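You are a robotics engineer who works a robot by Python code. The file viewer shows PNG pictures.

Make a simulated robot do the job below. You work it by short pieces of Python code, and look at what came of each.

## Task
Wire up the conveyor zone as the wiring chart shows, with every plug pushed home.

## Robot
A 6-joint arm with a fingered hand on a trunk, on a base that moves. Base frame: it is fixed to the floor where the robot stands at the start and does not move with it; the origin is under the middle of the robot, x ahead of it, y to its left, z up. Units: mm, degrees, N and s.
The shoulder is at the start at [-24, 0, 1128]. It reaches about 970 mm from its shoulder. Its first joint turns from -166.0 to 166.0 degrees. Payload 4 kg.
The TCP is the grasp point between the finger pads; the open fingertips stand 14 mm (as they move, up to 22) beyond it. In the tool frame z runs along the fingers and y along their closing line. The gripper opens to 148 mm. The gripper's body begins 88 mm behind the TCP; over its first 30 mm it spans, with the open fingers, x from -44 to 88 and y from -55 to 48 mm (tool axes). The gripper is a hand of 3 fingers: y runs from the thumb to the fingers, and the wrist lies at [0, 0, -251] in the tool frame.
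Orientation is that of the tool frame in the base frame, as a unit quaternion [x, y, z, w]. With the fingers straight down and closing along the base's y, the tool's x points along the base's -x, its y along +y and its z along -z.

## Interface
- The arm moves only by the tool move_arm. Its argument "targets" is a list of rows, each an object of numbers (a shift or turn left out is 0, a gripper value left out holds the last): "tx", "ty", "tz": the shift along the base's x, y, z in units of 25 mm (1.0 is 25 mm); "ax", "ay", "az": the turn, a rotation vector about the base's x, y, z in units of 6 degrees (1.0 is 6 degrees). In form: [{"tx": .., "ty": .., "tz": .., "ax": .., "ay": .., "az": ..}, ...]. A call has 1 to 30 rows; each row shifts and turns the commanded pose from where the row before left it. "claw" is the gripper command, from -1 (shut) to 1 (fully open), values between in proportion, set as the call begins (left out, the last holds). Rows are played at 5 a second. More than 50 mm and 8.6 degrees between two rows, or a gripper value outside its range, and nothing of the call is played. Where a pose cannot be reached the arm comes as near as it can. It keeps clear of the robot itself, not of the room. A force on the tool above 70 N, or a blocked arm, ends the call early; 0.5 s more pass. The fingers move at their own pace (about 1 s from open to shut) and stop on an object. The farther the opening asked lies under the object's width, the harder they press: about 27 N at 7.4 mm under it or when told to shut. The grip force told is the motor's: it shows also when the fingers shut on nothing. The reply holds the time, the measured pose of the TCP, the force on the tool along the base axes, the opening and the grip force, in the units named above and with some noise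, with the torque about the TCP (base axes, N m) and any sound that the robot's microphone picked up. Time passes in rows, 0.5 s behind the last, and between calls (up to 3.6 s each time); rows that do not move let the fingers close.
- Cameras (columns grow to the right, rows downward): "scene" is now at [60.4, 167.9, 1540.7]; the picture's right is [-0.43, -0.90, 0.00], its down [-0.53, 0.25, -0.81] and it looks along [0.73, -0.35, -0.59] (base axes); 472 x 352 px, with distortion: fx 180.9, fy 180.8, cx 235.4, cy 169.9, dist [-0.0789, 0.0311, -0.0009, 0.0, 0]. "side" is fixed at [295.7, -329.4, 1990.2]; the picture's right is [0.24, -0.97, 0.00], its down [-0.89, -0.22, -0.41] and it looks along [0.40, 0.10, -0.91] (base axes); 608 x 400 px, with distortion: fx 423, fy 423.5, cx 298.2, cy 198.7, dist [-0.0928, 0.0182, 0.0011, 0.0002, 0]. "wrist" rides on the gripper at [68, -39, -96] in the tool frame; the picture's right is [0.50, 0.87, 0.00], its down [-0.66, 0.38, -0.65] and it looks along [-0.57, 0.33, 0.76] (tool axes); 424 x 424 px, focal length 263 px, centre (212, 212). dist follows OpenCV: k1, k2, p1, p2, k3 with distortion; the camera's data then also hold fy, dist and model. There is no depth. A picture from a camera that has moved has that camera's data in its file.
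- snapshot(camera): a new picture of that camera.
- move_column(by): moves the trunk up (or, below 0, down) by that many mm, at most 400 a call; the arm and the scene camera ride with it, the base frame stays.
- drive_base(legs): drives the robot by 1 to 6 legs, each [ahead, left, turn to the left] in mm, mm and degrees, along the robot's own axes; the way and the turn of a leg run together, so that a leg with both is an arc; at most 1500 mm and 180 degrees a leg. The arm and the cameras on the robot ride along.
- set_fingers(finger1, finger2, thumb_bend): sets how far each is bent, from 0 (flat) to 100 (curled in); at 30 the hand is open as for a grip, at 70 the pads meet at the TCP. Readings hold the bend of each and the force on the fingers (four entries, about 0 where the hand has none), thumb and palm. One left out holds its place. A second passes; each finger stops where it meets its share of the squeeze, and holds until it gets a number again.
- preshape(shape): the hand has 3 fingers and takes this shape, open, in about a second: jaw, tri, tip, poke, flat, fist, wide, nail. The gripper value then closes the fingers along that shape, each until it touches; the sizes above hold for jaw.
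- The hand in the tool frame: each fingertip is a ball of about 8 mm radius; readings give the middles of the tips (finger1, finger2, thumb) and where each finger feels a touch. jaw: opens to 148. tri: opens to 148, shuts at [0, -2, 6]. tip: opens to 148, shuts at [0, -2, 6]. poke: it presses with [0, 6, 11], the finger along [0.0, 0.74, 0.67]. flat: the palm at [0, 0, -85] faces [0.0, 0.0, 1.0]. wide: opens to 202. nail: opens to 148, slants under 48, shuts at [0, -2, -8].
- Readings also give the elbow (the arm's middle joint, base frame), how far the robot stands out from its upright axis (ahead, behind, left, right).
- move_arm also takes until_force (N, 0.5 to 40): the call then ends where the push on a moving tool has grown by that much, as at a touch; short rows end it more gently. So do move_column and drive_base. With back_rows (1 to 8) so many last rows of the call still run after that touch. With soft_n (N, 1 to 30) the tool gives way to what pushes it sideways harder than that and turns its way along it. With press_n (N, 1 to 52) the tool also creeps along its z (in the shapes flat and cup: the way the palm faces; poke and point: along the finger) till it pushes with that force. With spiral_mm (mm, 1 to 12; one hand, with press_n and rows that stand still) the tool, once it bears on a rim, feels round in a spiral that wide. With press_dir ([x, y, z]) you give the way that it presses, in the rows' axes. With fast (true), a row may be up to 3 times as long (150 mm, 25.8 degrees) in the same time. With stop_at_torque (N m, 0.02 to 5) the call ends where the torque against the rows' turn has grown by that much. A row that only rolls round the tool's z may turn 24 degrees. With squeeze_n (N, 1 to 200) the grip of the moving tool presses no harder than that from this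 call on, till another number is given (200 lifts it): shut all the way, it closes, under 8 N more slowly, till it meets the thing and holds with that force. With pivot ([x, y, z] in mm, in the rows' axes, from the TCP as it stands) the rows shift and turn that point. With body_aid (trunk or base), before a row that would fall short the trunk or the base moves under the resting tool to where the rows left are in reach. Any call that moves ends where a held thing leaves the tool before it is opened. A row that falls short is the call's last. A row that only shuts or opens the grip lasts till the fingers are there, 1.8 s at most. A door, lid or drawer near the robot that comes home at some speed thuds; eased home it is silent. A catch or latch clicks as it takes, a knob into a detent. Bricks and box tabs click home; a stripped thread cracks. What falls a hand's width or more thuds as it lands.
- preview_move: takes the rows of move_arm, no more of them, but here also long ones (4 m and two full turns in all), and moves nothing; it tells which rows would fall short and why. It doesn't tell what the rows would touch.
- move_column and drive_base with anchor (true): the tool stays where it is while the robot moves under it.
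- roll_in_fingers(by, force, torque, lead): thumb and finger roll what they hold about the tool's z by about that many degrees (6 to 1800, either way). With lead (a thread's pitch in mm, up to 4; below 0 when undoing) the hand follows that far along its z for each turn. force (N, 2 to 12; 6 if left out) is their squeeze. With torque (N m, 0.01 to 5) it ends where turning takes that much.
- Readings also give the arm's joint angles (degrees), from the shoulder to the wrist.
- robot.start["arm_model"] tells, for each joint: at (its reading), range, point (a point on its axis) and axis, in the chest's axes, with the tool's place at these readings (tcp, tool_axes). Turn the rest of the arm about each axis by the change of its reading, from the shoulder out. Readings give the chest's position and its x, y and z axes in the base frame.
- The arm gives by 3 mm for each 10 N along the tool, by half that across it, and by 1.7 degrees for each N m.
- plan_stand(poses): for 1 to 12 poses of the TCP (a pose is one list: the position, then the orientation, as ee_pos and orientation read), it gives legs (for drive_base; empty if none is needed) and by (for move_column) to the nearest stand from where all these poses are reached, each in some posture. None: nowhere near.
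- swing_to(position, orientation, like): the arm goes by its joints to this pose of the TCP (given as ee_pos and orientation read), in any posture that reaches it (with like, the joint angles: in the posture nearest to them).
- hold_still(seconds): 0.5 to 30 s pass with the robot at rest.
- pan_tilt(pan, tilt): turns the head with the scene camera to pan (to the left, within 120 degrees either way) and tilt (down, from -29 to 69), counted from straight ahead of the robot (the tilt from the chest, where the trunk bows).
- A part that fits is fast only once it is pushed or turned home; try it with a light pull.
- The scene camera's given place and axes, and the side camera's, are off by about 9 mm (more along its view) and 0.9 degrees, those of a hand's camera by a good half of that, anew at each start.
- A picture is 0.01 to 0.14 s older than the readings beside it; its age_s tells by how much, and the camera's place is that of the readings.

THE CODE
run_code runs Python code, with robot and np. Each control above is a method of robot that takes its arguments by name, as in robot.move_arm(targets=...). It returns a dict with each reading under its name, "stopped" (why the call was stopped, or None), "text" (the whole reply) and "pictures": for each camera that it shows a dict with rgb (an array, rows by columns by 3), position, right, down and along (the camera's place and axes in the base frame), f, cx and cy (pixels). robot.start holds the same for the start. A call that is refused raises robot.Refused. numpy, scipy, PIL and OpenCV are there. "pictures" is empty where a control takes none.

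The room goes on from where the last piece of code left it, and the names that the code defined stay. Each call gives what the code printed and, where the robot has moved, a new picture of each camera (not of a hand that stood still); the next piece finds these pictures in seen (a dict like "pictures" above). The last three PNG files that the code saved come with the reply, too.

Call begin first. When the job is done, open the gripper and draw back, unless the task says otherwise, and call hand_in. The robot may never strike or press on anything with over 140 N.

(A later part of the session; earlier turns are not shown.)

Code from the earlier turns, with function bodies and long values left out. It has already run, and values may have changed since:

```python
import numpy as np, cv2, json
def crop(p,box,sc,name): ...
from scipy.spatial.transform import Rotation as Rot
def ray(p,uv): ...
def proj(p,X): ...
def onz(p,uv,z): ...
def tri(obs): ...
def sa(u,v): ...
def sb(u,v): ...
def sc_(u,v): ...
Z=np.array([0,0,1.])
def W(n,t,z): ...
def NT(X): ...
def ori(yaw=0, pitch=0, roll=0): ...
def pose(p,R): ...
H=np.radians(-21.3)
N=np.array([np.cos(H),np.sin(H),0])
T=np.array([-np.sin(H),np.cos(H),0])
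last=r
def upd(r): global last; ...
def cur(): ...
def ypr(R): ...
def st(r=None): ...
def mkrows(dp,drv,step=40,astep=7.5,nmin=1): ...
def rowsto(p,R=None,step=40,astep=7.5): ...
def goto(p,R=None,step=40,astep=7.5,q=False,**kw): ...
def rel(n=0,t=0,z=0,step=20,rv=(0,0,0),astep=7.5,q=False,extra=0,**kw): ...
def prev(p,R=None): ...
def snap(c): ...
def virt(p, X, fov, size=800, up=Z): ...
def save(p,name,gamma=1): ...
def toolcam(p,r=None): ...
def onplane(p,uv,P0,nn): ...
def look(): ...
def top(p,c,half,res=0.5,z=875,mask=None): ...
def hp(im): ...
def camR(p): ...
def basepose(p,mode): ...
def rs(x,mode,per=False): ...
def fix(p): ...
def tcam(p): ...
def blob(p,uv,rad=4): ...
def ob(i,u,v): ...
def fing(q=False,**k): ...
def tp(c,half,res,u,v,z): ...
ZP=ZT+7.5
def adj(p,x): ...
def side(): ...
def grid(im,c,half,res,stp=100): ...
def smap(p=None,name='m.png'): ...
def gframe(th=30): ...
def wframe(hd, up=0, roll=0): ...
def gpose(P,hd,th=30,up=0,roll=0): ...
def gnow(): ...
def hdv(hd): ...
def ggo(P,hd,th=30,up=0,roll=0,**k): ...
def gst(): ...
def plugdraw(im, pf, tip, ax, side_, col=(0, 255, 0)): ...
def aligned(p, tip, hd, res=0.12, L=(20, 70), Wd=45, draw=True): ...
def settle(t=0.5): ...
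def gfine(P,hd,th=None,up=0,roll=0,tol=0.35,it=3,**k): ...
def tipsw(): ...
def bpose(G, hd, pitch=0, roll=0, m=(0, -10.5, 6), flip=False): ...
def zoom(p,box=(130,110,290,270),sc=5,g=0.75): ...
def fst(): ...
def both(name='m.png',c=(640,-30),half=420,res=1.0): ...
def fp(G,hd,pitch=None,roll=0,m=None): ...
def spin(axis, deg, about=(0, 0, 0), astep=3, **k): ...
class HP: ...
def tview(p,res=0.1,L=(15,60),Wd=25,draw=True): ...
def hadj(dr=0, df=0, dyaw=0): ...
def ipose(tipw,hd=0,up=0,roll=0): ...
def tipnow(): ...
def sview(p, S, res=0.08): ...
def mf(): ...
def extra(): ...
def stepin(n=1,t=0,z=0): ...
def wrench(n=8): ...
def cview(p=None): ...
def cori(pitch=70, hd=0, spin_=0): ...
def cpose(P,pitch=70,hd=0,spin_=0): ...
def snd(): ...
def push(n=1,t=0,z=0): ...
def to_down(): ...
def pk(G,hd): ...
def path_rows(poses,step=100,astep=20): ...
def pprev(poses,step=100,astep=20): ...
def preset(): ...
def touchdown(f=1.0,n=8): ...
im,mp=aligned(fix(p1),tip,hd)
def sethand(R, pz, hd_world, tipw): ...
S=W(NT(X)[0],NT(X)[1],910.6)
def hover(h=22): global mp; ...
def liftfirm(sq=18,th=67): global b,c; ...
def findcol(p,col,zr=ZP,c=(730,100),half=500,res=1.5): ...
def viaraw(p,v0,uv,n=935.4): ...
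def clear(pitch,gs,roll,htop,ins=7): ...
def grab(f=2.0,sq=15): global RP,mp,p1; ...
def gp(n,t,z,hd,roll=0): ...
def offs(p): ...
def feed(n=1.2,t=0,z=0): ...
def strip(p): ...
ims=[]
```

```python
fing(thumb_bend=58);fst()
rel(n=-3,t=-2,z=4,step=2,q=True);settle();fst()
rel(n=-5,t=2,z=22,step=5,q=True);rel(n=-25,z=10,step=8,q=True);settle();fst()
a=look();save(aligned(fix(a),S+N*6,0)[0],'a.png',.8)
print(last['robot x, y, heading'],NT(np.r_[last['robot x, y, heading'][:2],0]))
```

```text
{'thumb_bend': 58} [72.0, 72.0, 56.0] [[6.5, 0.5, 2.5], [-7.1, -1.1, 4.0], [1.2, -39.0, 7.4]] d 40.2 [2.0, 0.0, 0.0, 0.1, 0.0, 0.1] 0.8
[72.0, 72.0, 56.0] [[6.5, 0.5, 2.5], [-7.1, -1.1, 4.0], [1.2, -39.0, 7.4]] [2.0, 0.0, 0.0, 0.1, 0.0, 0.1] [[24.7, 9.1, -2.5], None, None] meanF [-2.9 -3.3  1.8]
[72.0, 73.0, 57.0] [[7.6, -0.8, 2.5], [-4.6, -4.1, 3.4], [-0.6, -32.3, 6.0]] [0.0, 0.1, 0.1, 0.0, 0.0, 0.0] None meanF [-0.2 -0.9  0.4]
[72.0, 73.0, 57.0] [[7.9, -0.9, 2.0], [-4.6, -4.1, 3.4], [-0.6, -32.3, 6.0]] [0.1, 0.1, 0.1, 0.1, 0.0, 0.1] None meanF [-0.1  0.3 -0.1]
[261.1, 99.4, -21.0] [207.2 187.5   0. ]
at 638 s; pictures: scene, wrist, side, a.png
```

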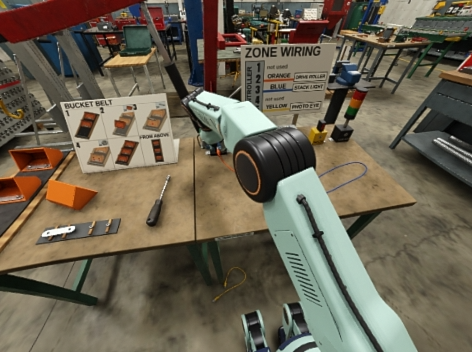

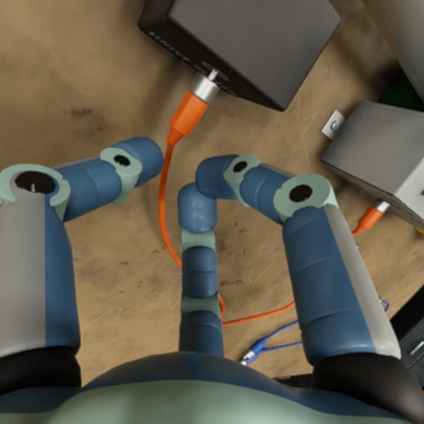

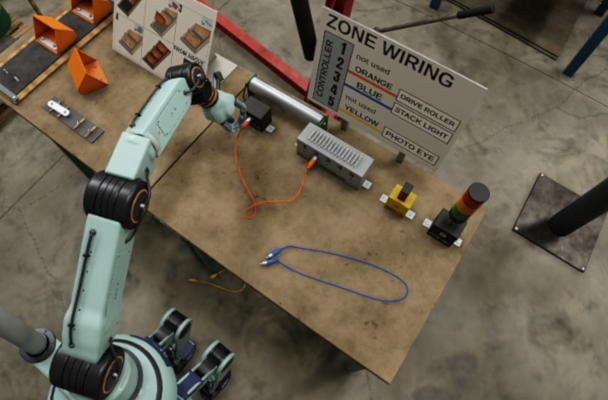

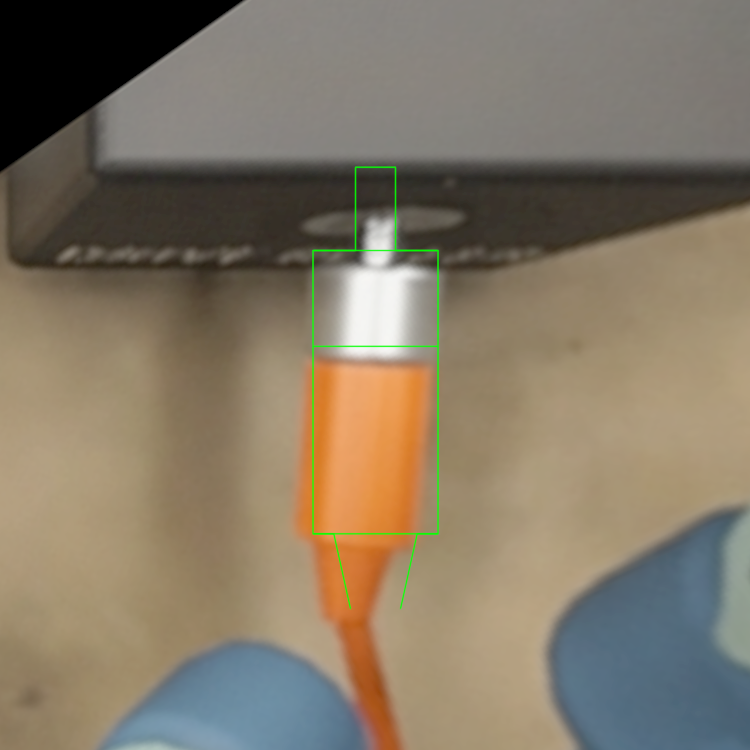

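```python
def TB():
    x,y,h=last['robot x, y, heading'];b=NT(np.array([x,y,0]));return b[1]+(560-b[0])*np.tan(np.radians(h)-H)
def to_level(n=800,z=1000):
    t=TB();goto(W(n,t,z),cori(25),q=True);settle()
    r=robot.preview_move(targets=rowsto(W(n,t,z),cori(70),100,4))['text']
    if not r.startswith('every'):print(r);return False
    goto(W(n,t,z),cori(70),astep=4,q=True);settle();print(last['joint angles']);return True
def to_down(n=800,z=1000):
    t=TB();goto(W(n,t,z),cori(70),step=25,q=True);settle()
    r=robot.preview_move(targets=rowsto(W(n,t,z),cori(25),100,4))['text']
    if not r.startswith('every'):print(r);return False
    goto(W(n,t,z),cori(25),astep=4,q=True);settle();print(last['joint angles']);return True
rel(n=-30,z=30,q=True)
upd(robot.preshape(shape='tip'));upd(robot.move_arm(targets=[dict(tx=0.)]*4,claw=-0.55,squeeze_n=25))
if to_level():
    pprev([cpose(S-N*80+Z*35),cpose(S-N*20)])
    goto(*cpose(S-N*75+Z*35),step=15);settle();print(last['joint angles'])
    a=fix(look());v=virt(a,S-N*20,40);save(v,'a.png',.7)
```

```text
[-0.2, 11.8, 0.0, 125.1, 1.1, -37.5, 59.1]
3 every row is in reach
t 650.6 ntz [854.2 340.3 946.4] ypr [-169.2  -67.7   27.9] F [ 0.4 -0.4  1.1] Tq [-35.   8. -30.] w 32.7 gf 0.0 stop None {}
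[-19.1, 26.9, 0.0, 110.4, 29.8, -41.8, 40.3]
at 652 s; pictures: scene, wrist, side, a.png
```

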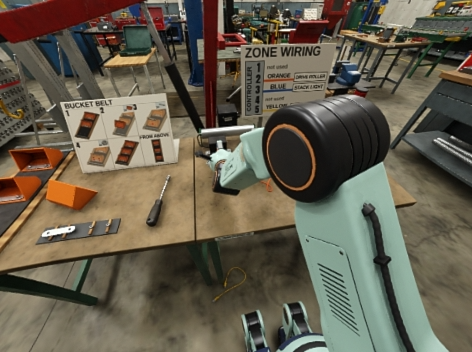

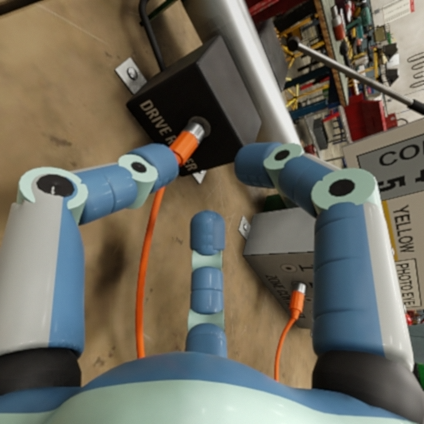

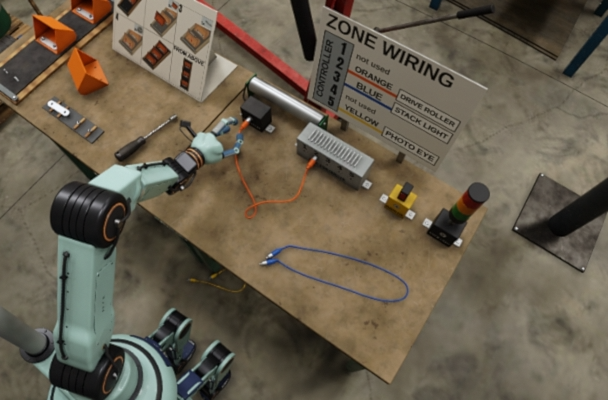

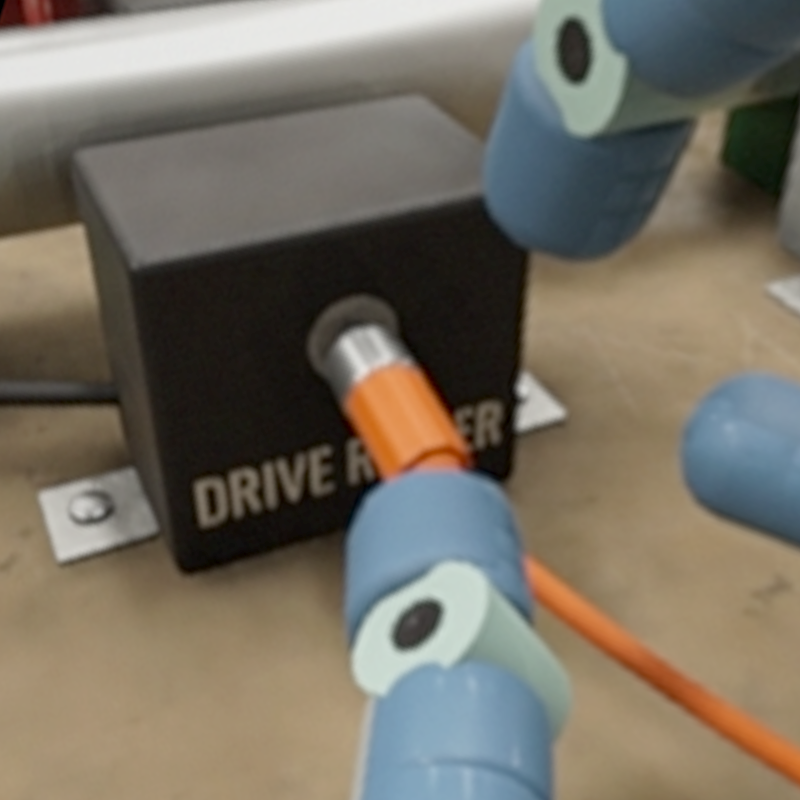

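```python
print(NT(onplane(v,(432,483),S,T)-S),NT(onplane(v,(353,336),S,N)-S))
def centric(dn=29,dz=-3.5,dt=0,op=None):
    goto(*cpose(S-N*(dn+1)+Z*25+T*dt),step=10,until_force=4,q=True);settle()
    goto(*cpose(S-N*dn+Z*dz+T*dt),step=4,until_force=4,q=True);settle();fst();print(tipsw())
    a=fix(look());i0=virt(a,S-N*25,45,600)['rgb']
    if last['stopped'] or np.linalg.norm(mf())>2:save(i0,'a.png',.7);return
    upd(robot.move_arm(targets=[dict(tx=0.)]*8,claw=-1,squeeze_n=25));settle(1);fst();print(last['gripper_force'],tipsw().mean(0)-NT(S));wrench(3)
    a=fix(look());save(np.hstack([i0,virt(a,S-N*25,45,600)['rgb']]),'a.png',.7)
centric(30,-3.5)
```

```text
[-33.4   0.   -8.9] [-0.   0.7  2.1]
[61.0, 61.0, 61.0] [[21.4, 11.9, 6.2], [-21.2, 11.6, 6.1], [0.3, -25.3, 6.2]] [0.1, 0.0, 0.0, 0.0, 0.0, 0.0] None meanF [-0.4  0.2  0. ]
[[915.1 339.8 931.7]
 [902.4 318.8 896.8]
 [902.3 361.5 897.1]]
[69.0, 69.0, 65.0] [[9.6, 4.9, 5.7], [-7.9, 6.1, 4.8], [0.3, -14.3, 4.5]] [19.9, 21.8, 0.0, 0.0, 21.7, 0.0] [[6.9, 1.6, 10.5], [-5.3, 1.9, 4.9], [0.1, -10.5, 3.8]] meanF [ 2.5 -0.6  3. ]
24.7 [-29.8  -0.3   0.7]
F [ 2.3 -0.7  2.8] Q tcp [   8.2 -122.   -23.3] Q about socket [  5.4 -19.1   3.1]
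at 663 s; pictures: scene, wrist, side, a.png
```

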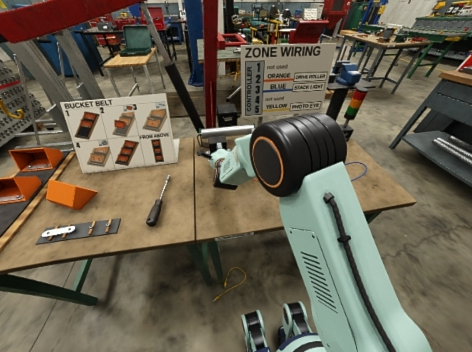

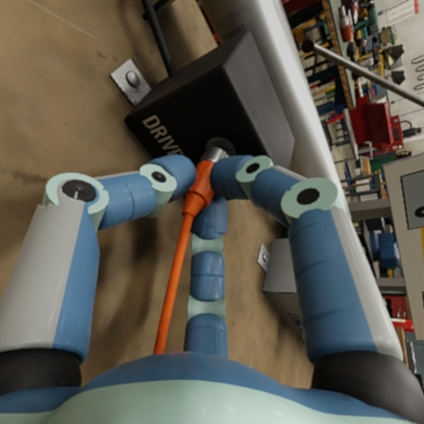

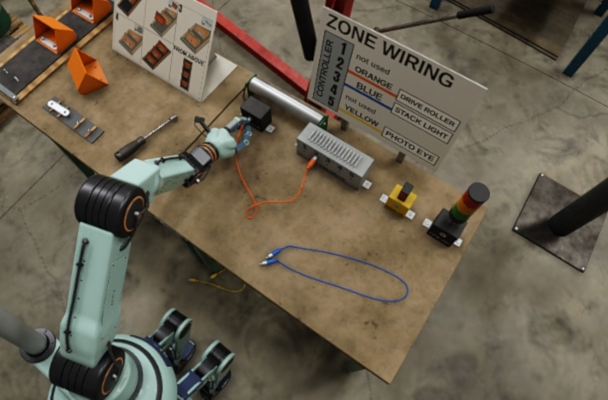

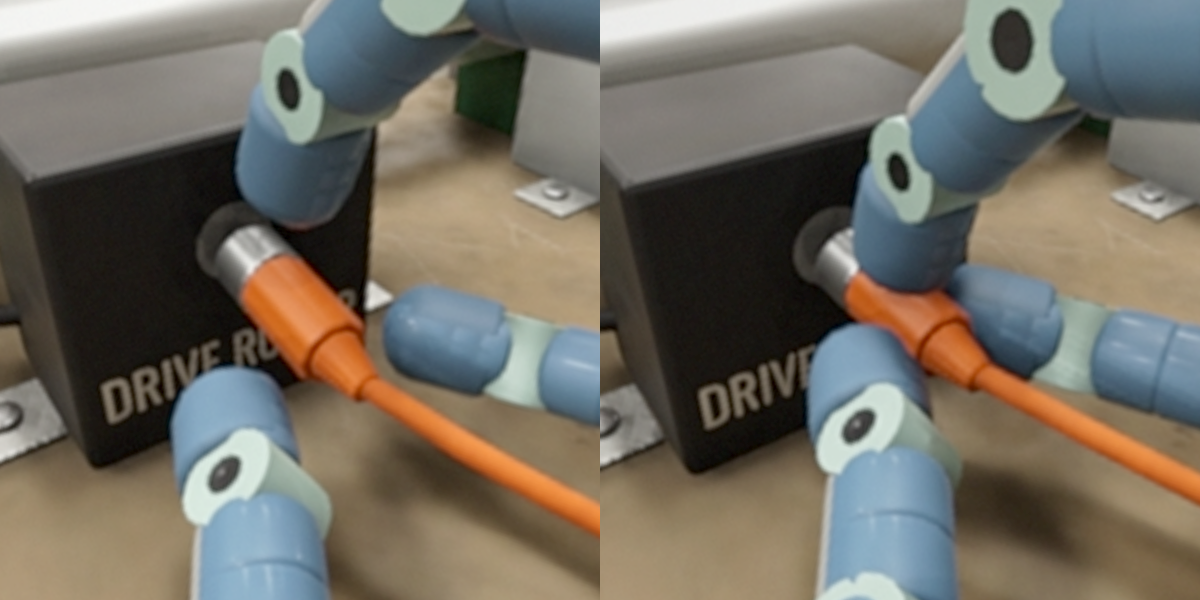

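```python
def home(maxn=16):
    got=False
    for i in range(maxn):
        push(1.3)
        if any('snap' in l or 'click' in l for l in snd()):got=True;break
        if mf()[0]<-20 or np.hypot(*mf()[1:])>6 or last['stopped']:break
    if not got:print('NO SNAP');return False
    for i in range(5):
        push(1.2)
        if mf()[0]<-15:break
    for i in range(14):
        push(-1.5)
        if mf()[0]>3.5:break
    push(2.5);return True
def letgo(op=-0.55):
    upd(robot.move_arm(targets=[dict(tx=0.)]*6,claw=op));fst();print(snd())
    rel(n=-4,z=25,step=5,until_force=4,q=True);rel(n=-40,z=15,step=10,q=True);settle()
    a=fix(look());save(virt(a,S-N*25,45),'a.png',.7)
if home():letgo()
```

```text
F [-1.2  0.1  3.3] tcp [901.3 338.2 913.1] tips [906.1 339.6 911.1] ff [19.6, 23.2, 23.3] []
F [-4.2 -1.3  4.5] tcp [901.4 338.6 912.9] tips [906.1 340.6 910.6] ff [22.0, 24.1, 23.5] []
F [-6.3 -0.8  3.5] tcp [902.  340.  912.4] tips [906.7 342.  910.1] ff [20.3, 24.9, 24.8] []
F [-8.5 -0.5  4.3] tcp [902.3 339.6 912.2] tips [906.9 341.7 909.9] ff [22.3, 24.7, 25.2] []
F [-8.3 -0.9  4.2] tcp [902.5 339.8 912.5] tips [907.2 341.8 910.2] ff [21.0, 24.8, 25.2] []
F [-10.6  -1.2   3.8] tcp [903.  338.5 911.6] tips [907.7 340.6 909.3] ff [20.9, 25.3, 25.7] []
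F [-13.1  -1.1   4.9] tcp [903.6 340.2 912.8] tips [908.2 342.2 910.5] ff [22.8, 26.1, 26.1] []
F [-10.4  -1.    5.1] tcp [905.5 338.4 912.4] tips [910.2 340.5 910.1] ff [22.6, 25.7, 26.1] ['heard: snap']
F [-10.   -1.3   5.7] tcp [907.1 339.1 913.8] tips [911.8 341.1 911.5] ff [22.6, 26.0, 26.4] []
F [-13.2  -1.1   5.8] tcp [907.6 338.9 914. ] tips [912.2 340.9 911.7] ff [22.6, 26.6, 26.8] []
F [-13.2  -1.3   6.1] tcp [907.6 338.8 914.1] tips [912.3 340.9 911.8] ff [22.5, 25.8, 27.1] []
F [-17.5  -1.4   6.4] tcp [907.4 339.  913.6] tips [911.7 340.4 912.1] ff [26.2, 24.9, 24.6] []
F [-13.9  -1.6   7.4] tcp [907.3 339.1 913.4] tips [912.1 340.5 911.6] ff [25.9, 24.6, 23.6] []
F [-11.6  -1.1   6. ] tcp [907.2 339.1 913.5] tips [912.  340.4 911.7] ff [24.6, 24.4, 23.6] []
F [-9.7 -1.2  7. ] tcp [907.1 339.2 913.2] tips [911.9 340.5 911.4] ff [24.9, 24.0, 22.7] []
F [-7.  -1.6  5.6] tcp [906.9 339.3 913.1] tips [911.9 340.3 911. ] ff [23.7, 24.0, 22.5] []
F [-2.8 -2.1  5.5] tcp [908.3 339.9 912.6] tips [913.3 340.9 910.5] ff [23.2, 24.4, 22.2] []
F [ 1.7 -2.2  5.2] tcp [907.9 340.  912.5] tips [912.8 340.9 911. ] ff [22.4, 23.9, 21.8] []
F [ 4.7 -1.5  5.1] tcp [907.1 339.6 912.7] tips [912.  340.5 911.2] ff [22.0, 23.0, 21.5] []
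F [-1.9 -2.4  5.3] tcp [907.4 339.8 912.9] tips [912.3 340.7 911.4] ff [23.4, 23.8, 21.9] []
[61.0, 61.0, 61.0] [[20.9, 12.7, 4.7], [-22.0, 13.0, 4.7], [0.9, -24.9, 5.9]] [0.0, 0.0, 0.1, 0.0, 0.1, 0.0] None meanF [-0.1 -0.1  0.1]
[]
at 701 s; pictures: scene, wrist, side, a.png
```

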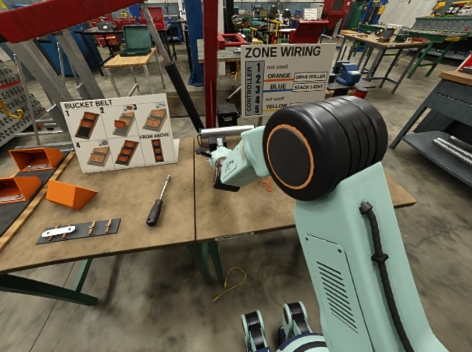

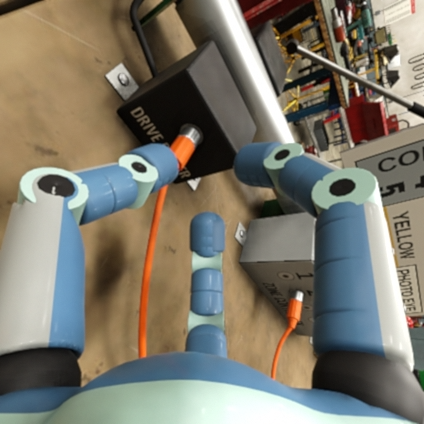

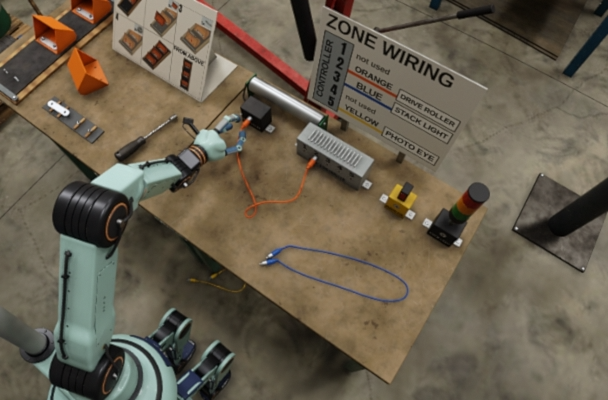

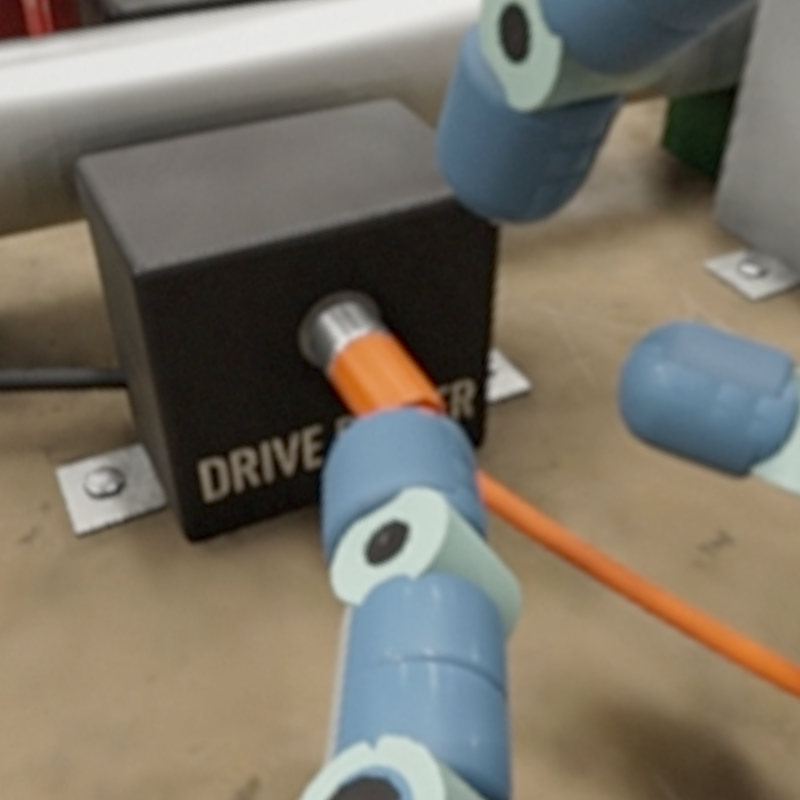

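```python
to_down()
goto(W(865,315,985),ori(0,10)*Rot.from_euler('z',180,degrees=True),step=25,q=True);settle()
a=fix(look());save(aligned(a,S+N*10,0)[0],'a.png',.8)
goto(W(660,260,1020),ori(-130,0),q=True)
upd(robot.preshape(shape='jaw'))
r=upd(robot.drive_base(legs=[[0,-290,0]]));print(snd(),NT(np.r_[last['robot x, y, heading'][:2],0]),last['robot x, y, heading'])
goto(W(660,25,925),ori(-30,0),step=25);settle()
a=fix(look());save(grid(top(a,(645,25),70,0.175,z=ZP),(645,25),70,.175,10),'b.png');both()
```

```text
[-0.1, 14.9, 0.0, 90.9, -0.7, 38.2, 60.9]
[] [ 214.  -106.5    0. ] [160.7, -177.0, -20.9]
t 718.2 ntz [661.1  23.6 925.4] ypr [-29.9   0.2  -0.2] F [-0.8  0.   0.6] Tq [ -7.  19. -10.] w 147.7 gf 0.0 stop None {}
at 719 s; pictures: scene, wrist, side, a.png, b.png, m.png
```

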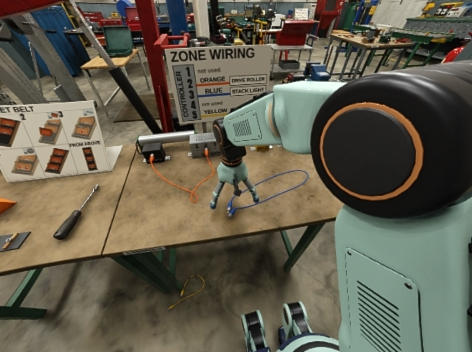

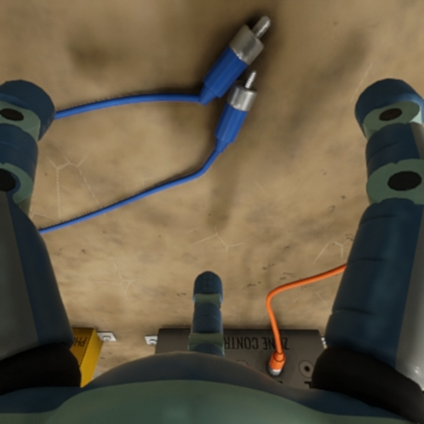

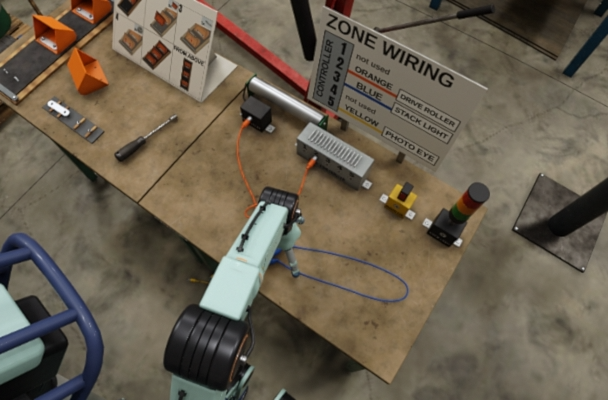

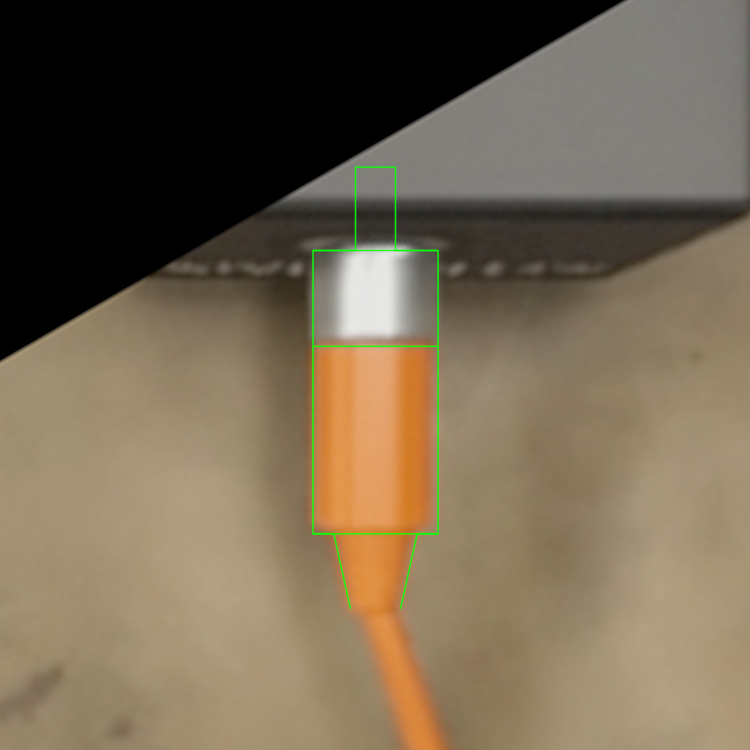

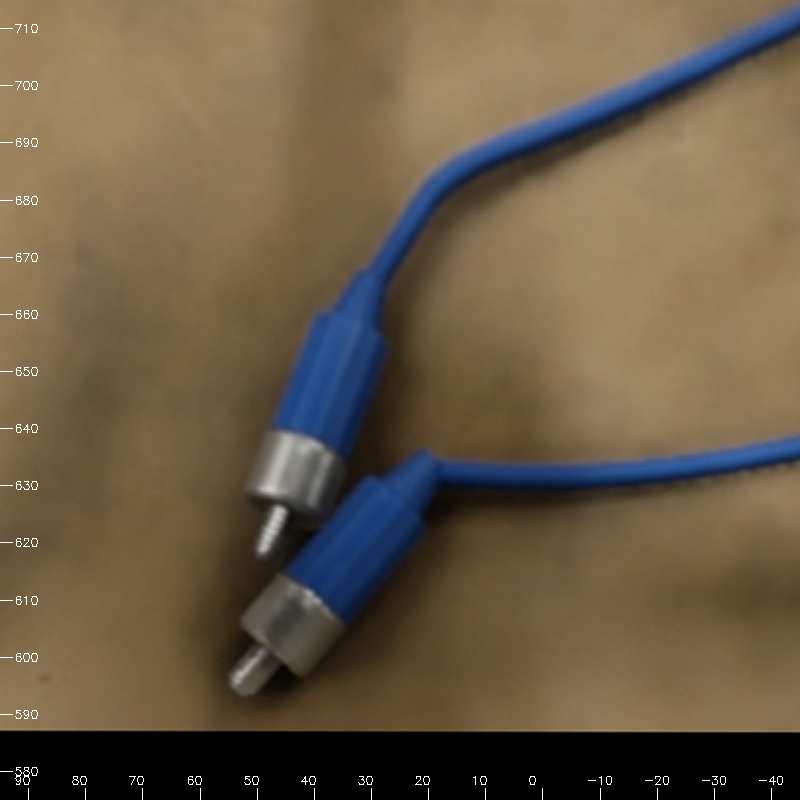

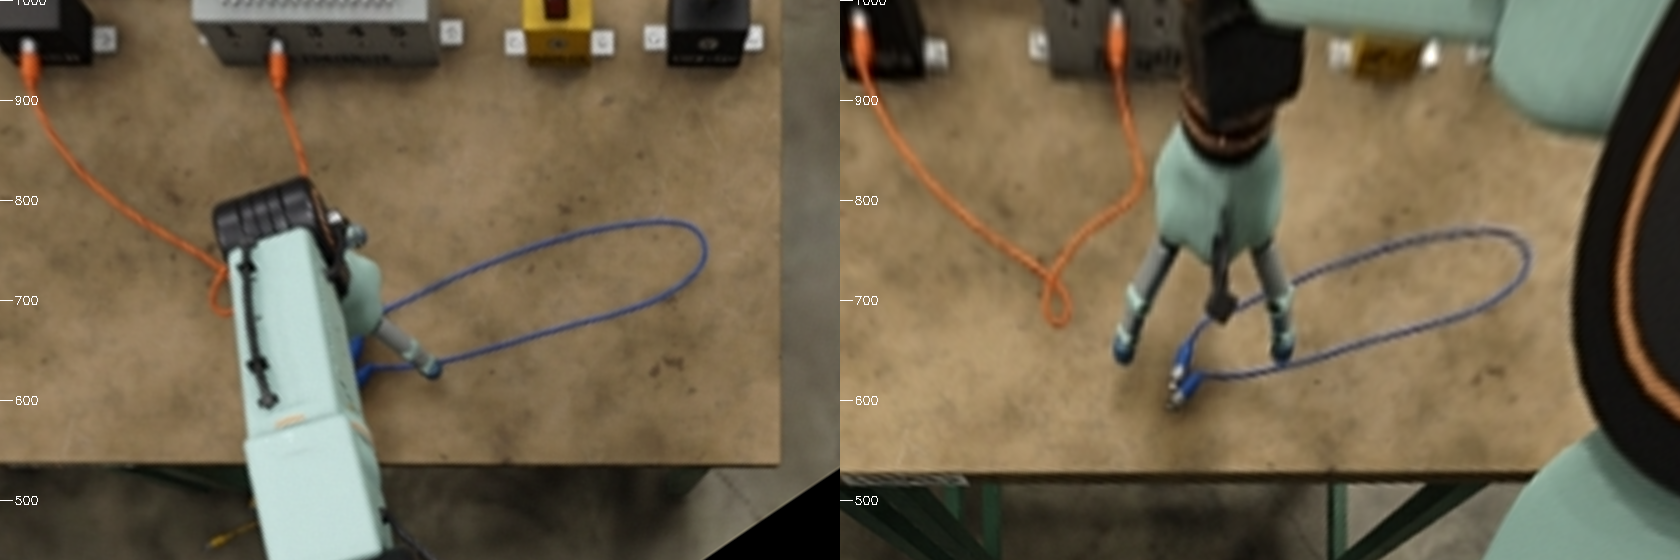

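```python
upd(robot.move_arm(targets=[dict(tx=0.)]*4,claw=-0.5,squeeze_n=14));preset();fing(thumb_bend=61)
PIT=0;ROLL=0;GS=34;MG=(0,-10.5,6.5)
tip=W(617.5,49,ZP);hd=158.5
hover(20)
```

```text
{'finger1': 71, 'finger2': 71, 'thumb_bend': 60} [70.0, 70.0, 60.0] [[7.1, 3.3, 4.9], [-7.7, 2.4, 5.9], [0.0, -27.1, 5.5]] d 31.2 [0.0, 0.0, 0.0, 0.0, 0.0, 0.0] 0.0
{'thumb_bend': 61} [70.0, 70.0, 61.0] [[7.1, 3.3, 4.9], [-7.7, 2.4, 5.9], [0.7, -25.0, 5.8]] d 29.0 [0.0, 0.0, 0.0, 0.1, 0.0, 0.0] 0.0
[[647.7  52.7 888.5]
 [661.2  46.5 887.5]
 [643.3  24.1 887.6]] [-18.7, 18.7, 0.0, 100.9, -4.5, 50.2, -46.8] None
at 729 s; pictures: scene, wrist, side, a.png
```

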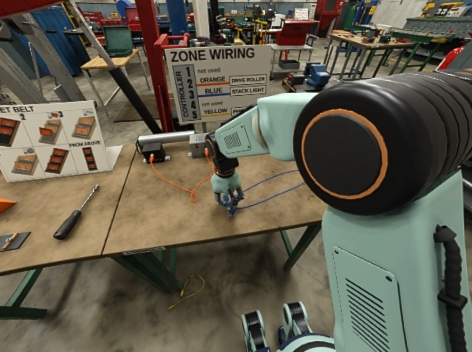

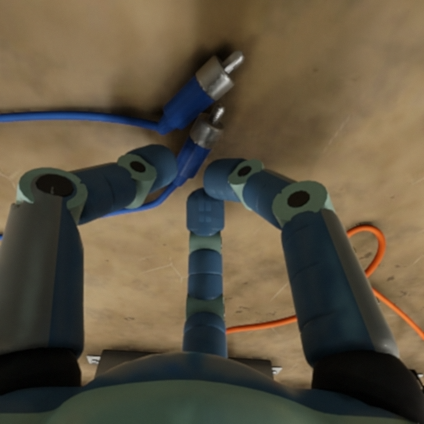

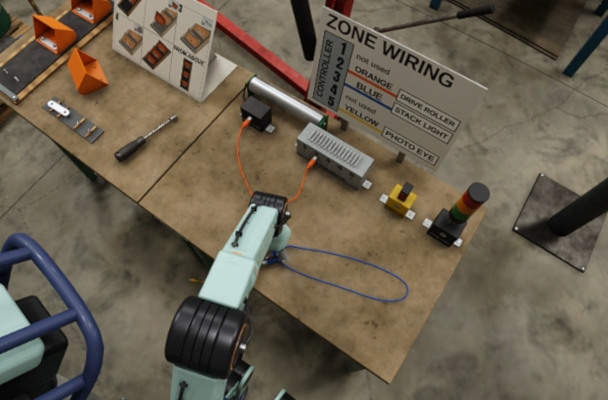

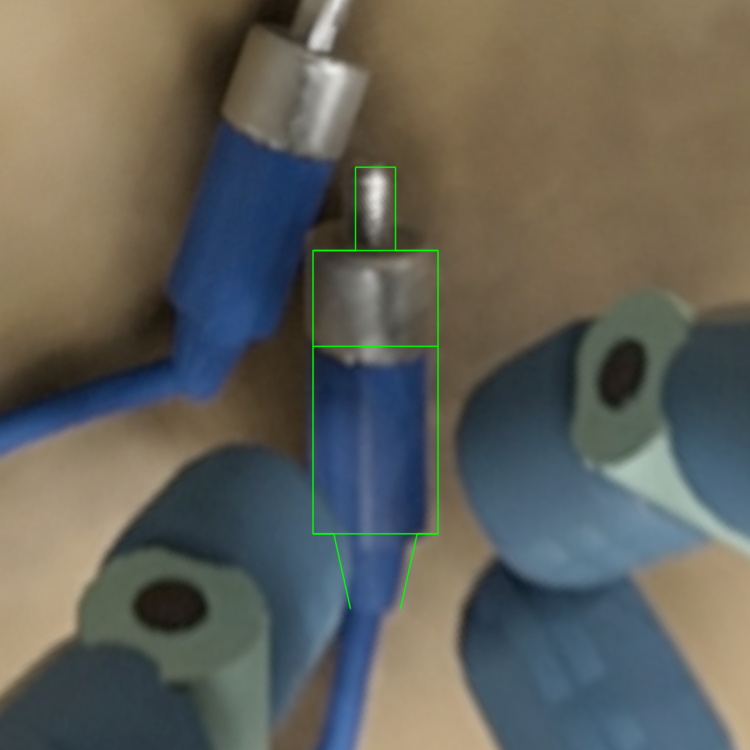

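```python
tip=mp(372,165);hd=158;GS=34.5;MG=(0,-12,6.5)
fing(finger1=72,finger2=72,q=True);fst()
grab(1.2,14)
```

```text
[71.0, 71.0, 61.0] [[6.5, 1.8, 4.8], [-7.7, 2.4, 5.9], [0.7, -25.0, 5.8]] [0.0, 0.0, 0.1, 0.0, 0.0, 0.0] None meanF [ 0.4 -0.1  0.2]
[71.0, 71.0, 61.0] [[6.0, 2.7, 5.9], [-7.2, 2.6, 3.6], [0.7, -25.0, 5.8]] [0.0, 0.1, 0.1, 0.1, 0.3, 0.0] None meanF [0.7 0.9 1.2]
[[648.2  52.  871.3]
 [660.4  46.9 873.6]
 [642.7  24.3 871.3]]
[70.0, 71.0, 63.0] [[7.0, 3.9, 5.0], [-5.8, 4.0, 5.1], [0.5, -23.7, 6.5]] [0.1, 0.0, 0.1, 0.0, 2.2, 0.0] [None, None, [-0.7, -16.0, 8.3]] meanF [ 0.3 -0.3  1.6]
[71.0, 71.0, 65.0] [[6.1, 2.1, 4.6], [-5.7, 1.5, 4.1], [0.6, -20.6, 7.5]] [7.7, 8.3, 0.1, 0.1, 10.3, 0.1] [[4.4, -1.0, 7.2], [-4.4, -2.5, 7.6], [0.1, -16.9, 8.2]] meanF [-0.1  1.   2.8]
[69.0, 69.0, 64.0] [[6.1, 7.4, 5.9], [-6.8, 7.3, 6.4], [0.7, -16.2, 5.5]] [5.5, 5.6, 0.0, 0.0, 10.2, 0.0] [[5.2, 4.7, 6.5], [-4.3, 3.1, 8.0], [-0.5, -11.2, 6.4]] meanF [-0.5 -1.7  2.9]
[71.0, 71.0, 66.0] [[5.9, 2.5, 5.9], [-6.4, 1.0, 4.1], [0.0, -21.6, 8.9]] [10.3, 9.8, 0.1, 0.0, 13.5, 0.0] [[5.1, -1.1, 9.0], [-5.4, -1.2, 8.2], [-0.2, -16.8, 9.5]] meanF [0.3 0.4 5. ]
[[649.4  50.6 872. ]
 [660.3  44.6 873.8]
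 [645.9  26.  869. ]]
t 745.5 ntz [653.9  46.1 877.9] ypr [-21.9   0.2   0.1] F [0.5 0.6 5.2] Tq [-19.  -7. -30.] w 9.5 gf 16.6 stop None {'touch': [[4.9, -0.9, 8.9], [-5.3, -1.4, 8.4], [0.2, -15.3, 8.5]]}
at 745 s; pictures: scene, wrist, side, a.png
```

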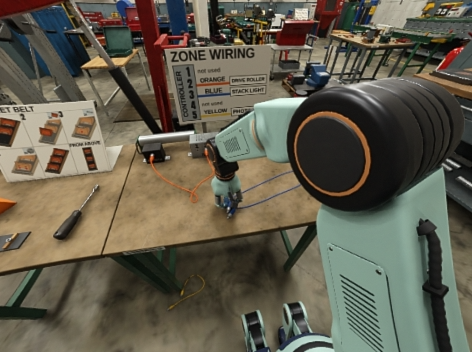

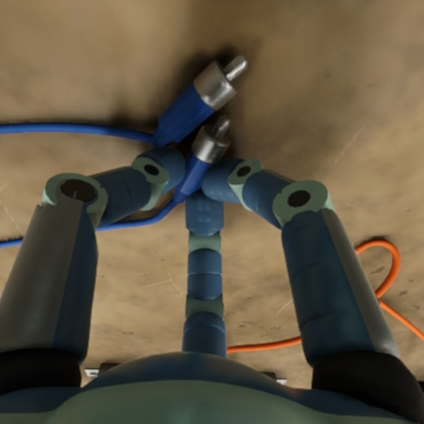

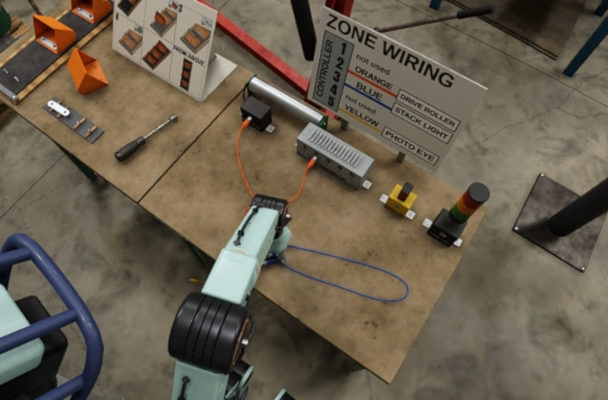

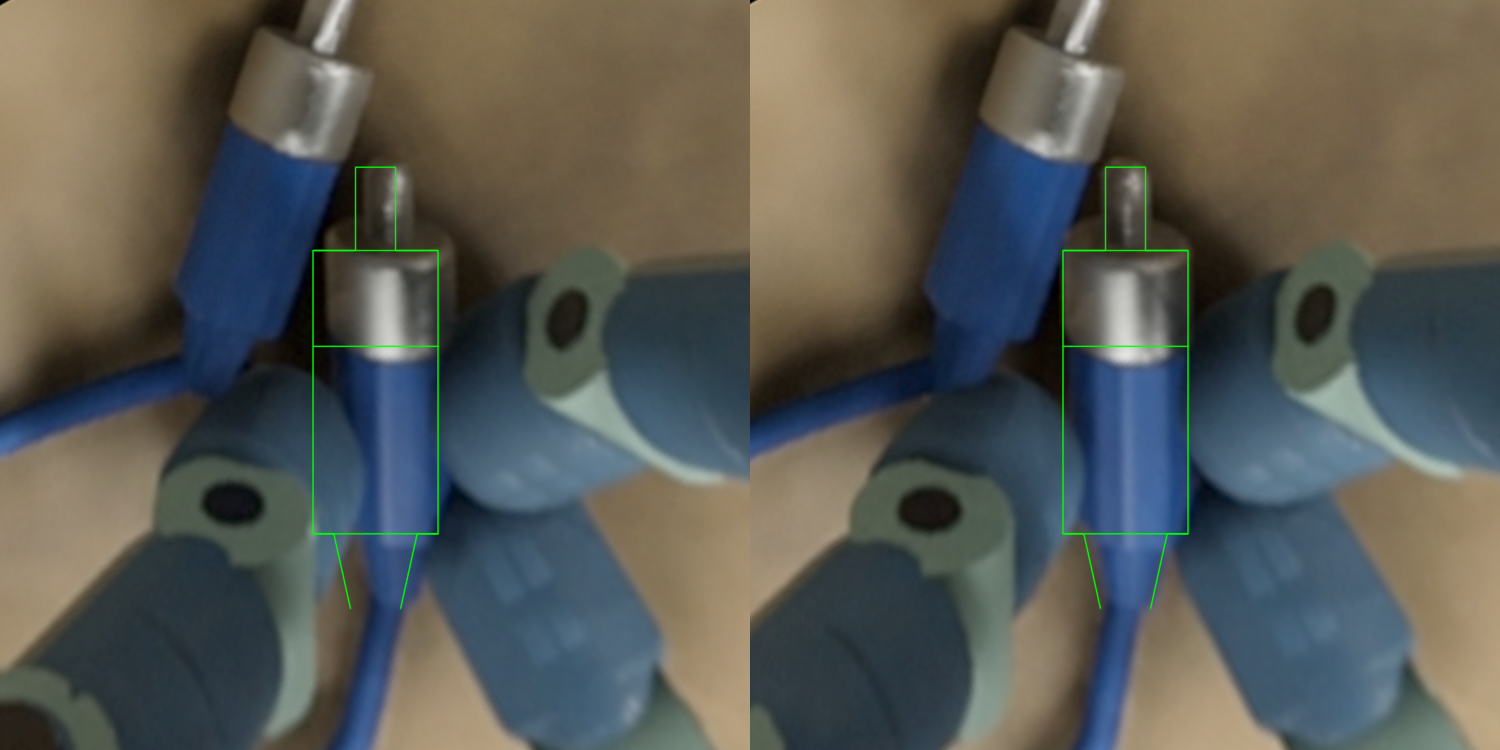

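```python
d_=-hdv(hd)*14;rel(n=d_@N,t=d_@T+1,z=5,step=2,q=True);settle();fst()
goto(W(745,25,884),ori(100-180,0),step=8,astep=4);settle();fst();w=snap('wrist')
rel(z=-9,step=1,until_force=2.5);settle();fst()
fing(thumb_bend=63,q=True);fing(finger1=69,finger2=69,thumb_bend=59,q=True);fst()
rel(z=8,step=2,q=True);rel(z=45,step=10,q=True);settle()
a=fix(look());save(grid(top(a,(690,25),110,0.275,z=ZP),(690,25),110,.275,20),'b.png');both()
```

```text
[71.0, 71.0, 66.0] [[7.9, 2.6, 5.1], [-6.4, 1.0, 4.1], [0.0, -21.6, 8.9]] [10.1, 9.0, 0.0, 0.1, 12.0, 0.1] [[5.1, -0.5, 9.3], [-4.5, -0.9, 9.0], [0.3, -15.6, 9.3]] meanF [ 0.2 -0.1 -0.1]
t 751.2 ntz [745.   26.4 883. ] ypr [-79.9   0.   -0.2] F [-0.6 -0.1 -0.4] Tq [13. 48. 20.] w 9.3 gf 15.7 stop None {'touch': [[5.0, -1.1, 9.1], [-4.5, -1.3, 8.3], [-0.4, -15.5, 8.7]]}
[71.0, 71.0, 66.0] [[7.9, 2.6, 5.1], [-6.4, 1.0, 4.1], [0.0, -21.6, 8.9]] [9.8, 8.6, 0.0, 0.1, 11.9, 0.1] [[4.8, -1.1, 9.0], [-4.2, -0.5, 8.4], [0.6, -16.5, 8.8]] meanF [-0.3  0.2 -0.5]
t 753.9 ntz [745.8  27.2 877.5] ypr [-79.8   0.   -0.2] F [ 0.1 -1.   0.7] Tq [-42.  26.  20.] w 9.3 gf 16.0 stop stopped in row 9: the force on the tool changed by as much as was asked; the commanded pose now lies on the row's line, as far along as the tool got {'touch': [[5.2, -0.8, 8.5], [-4.8, -0.8, 8.2], [-0.2, -15.5, 9.2]]}
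[71.0, 71.0, 66.0] [[7.9, 2.6, 5.1], [-6.4, 1.0, 4.1], [0.0, -21.6, 8.9]] [9.9, 9.3, 0.1, 0.0, 12.4, 0.0] [[5.2, -0.9, 9.4], [-4.8, -1.2, 8.6], [-0.8, -15.4, 9.1]] meanF [0.1 0.1 0.9]
[69.0, 69.0, 59.0] [[8.7, 4.7, 6.0], [-8.6, 3.9, 6.3], [0.3, -28.4, 6.5]] [0.1, 0.0, 0.0, 0.0, 0.1, 0.0] None meanF [-0.1 -0.2  0.1]
at 762 s; pictures: scene, wrist, side, b.png, m.png
```

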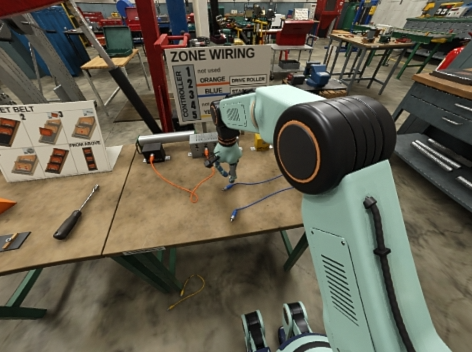

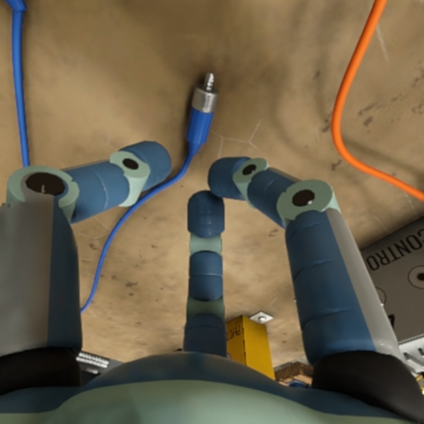

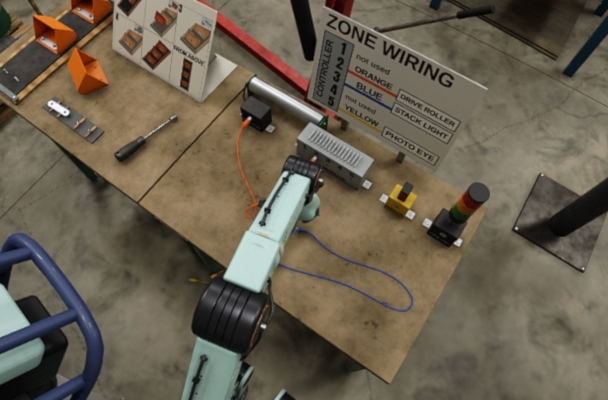

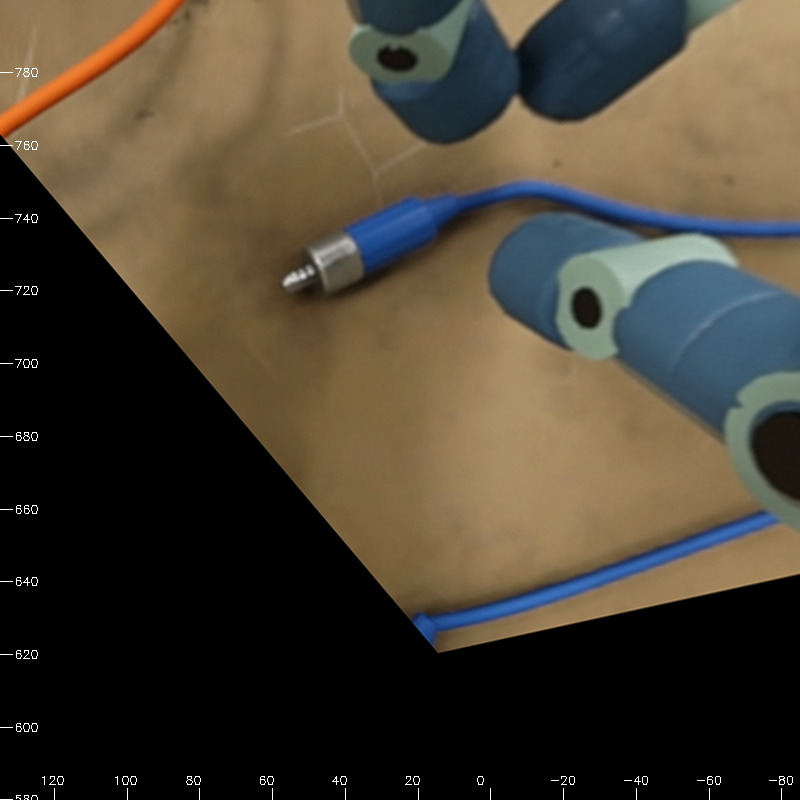

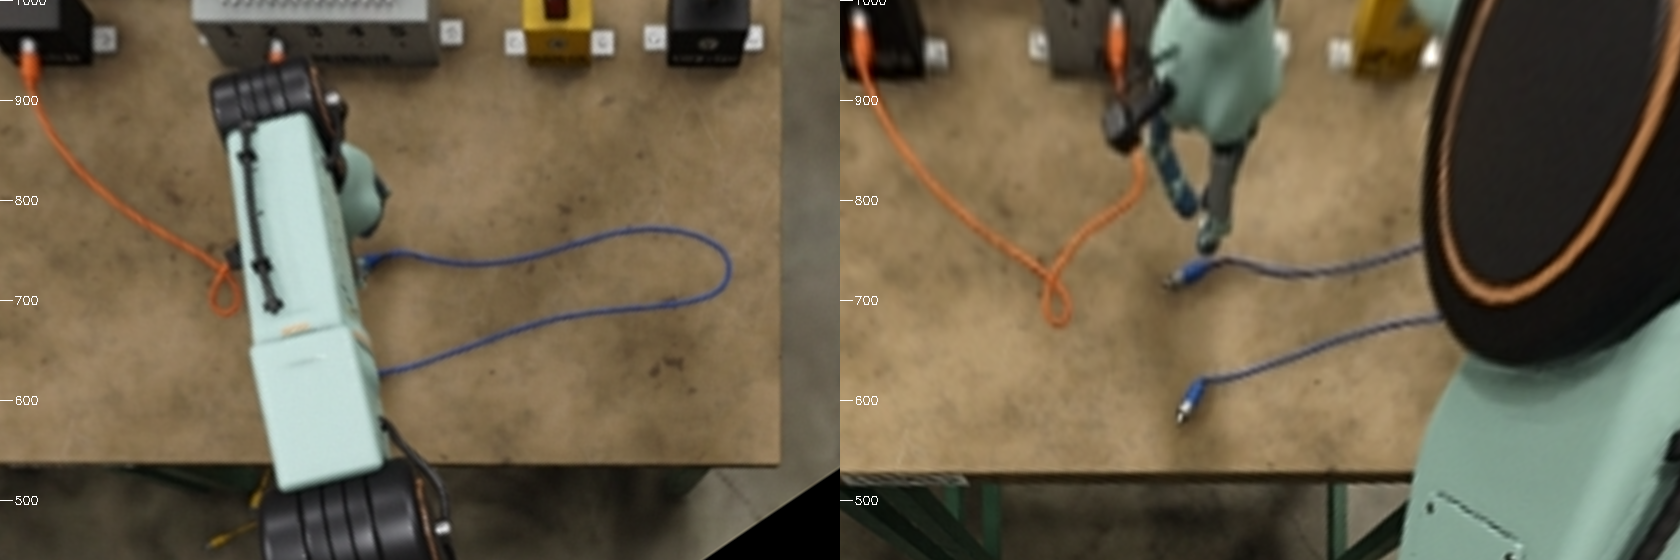

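```python
preset();PIT=0;ROLL=0;GS=31;MG=(0,-11.5,6.5)
tip=W(581,42,ZP);hd=153
goto(*pk(tip-hdv(hd)*GS+Z*55,hd),q=True);hover(24)
```

```text
{'finger1': 71, 'finger2': 71, 'thumb_bend': 60} [70.0, 70.0, 60.0] [[6.4, 3.5, 5.9], [-6.9, 4.1, 5.1], [0.7, -26.1, 6.0]] d 30.1 [0.0, 0.0, 0.0, 0.0, 0.0, 0.1] 0.0
[[609.6  41.9 895.2]
 [621.8  36.4 896. ]
 [601.3  13.  895.1]] [-19.0, 13.1, 0.0, 108.8, -4.5, 48.2, -41.1] None
at 769 s; pictures: scene, wrist, side, a.png
```

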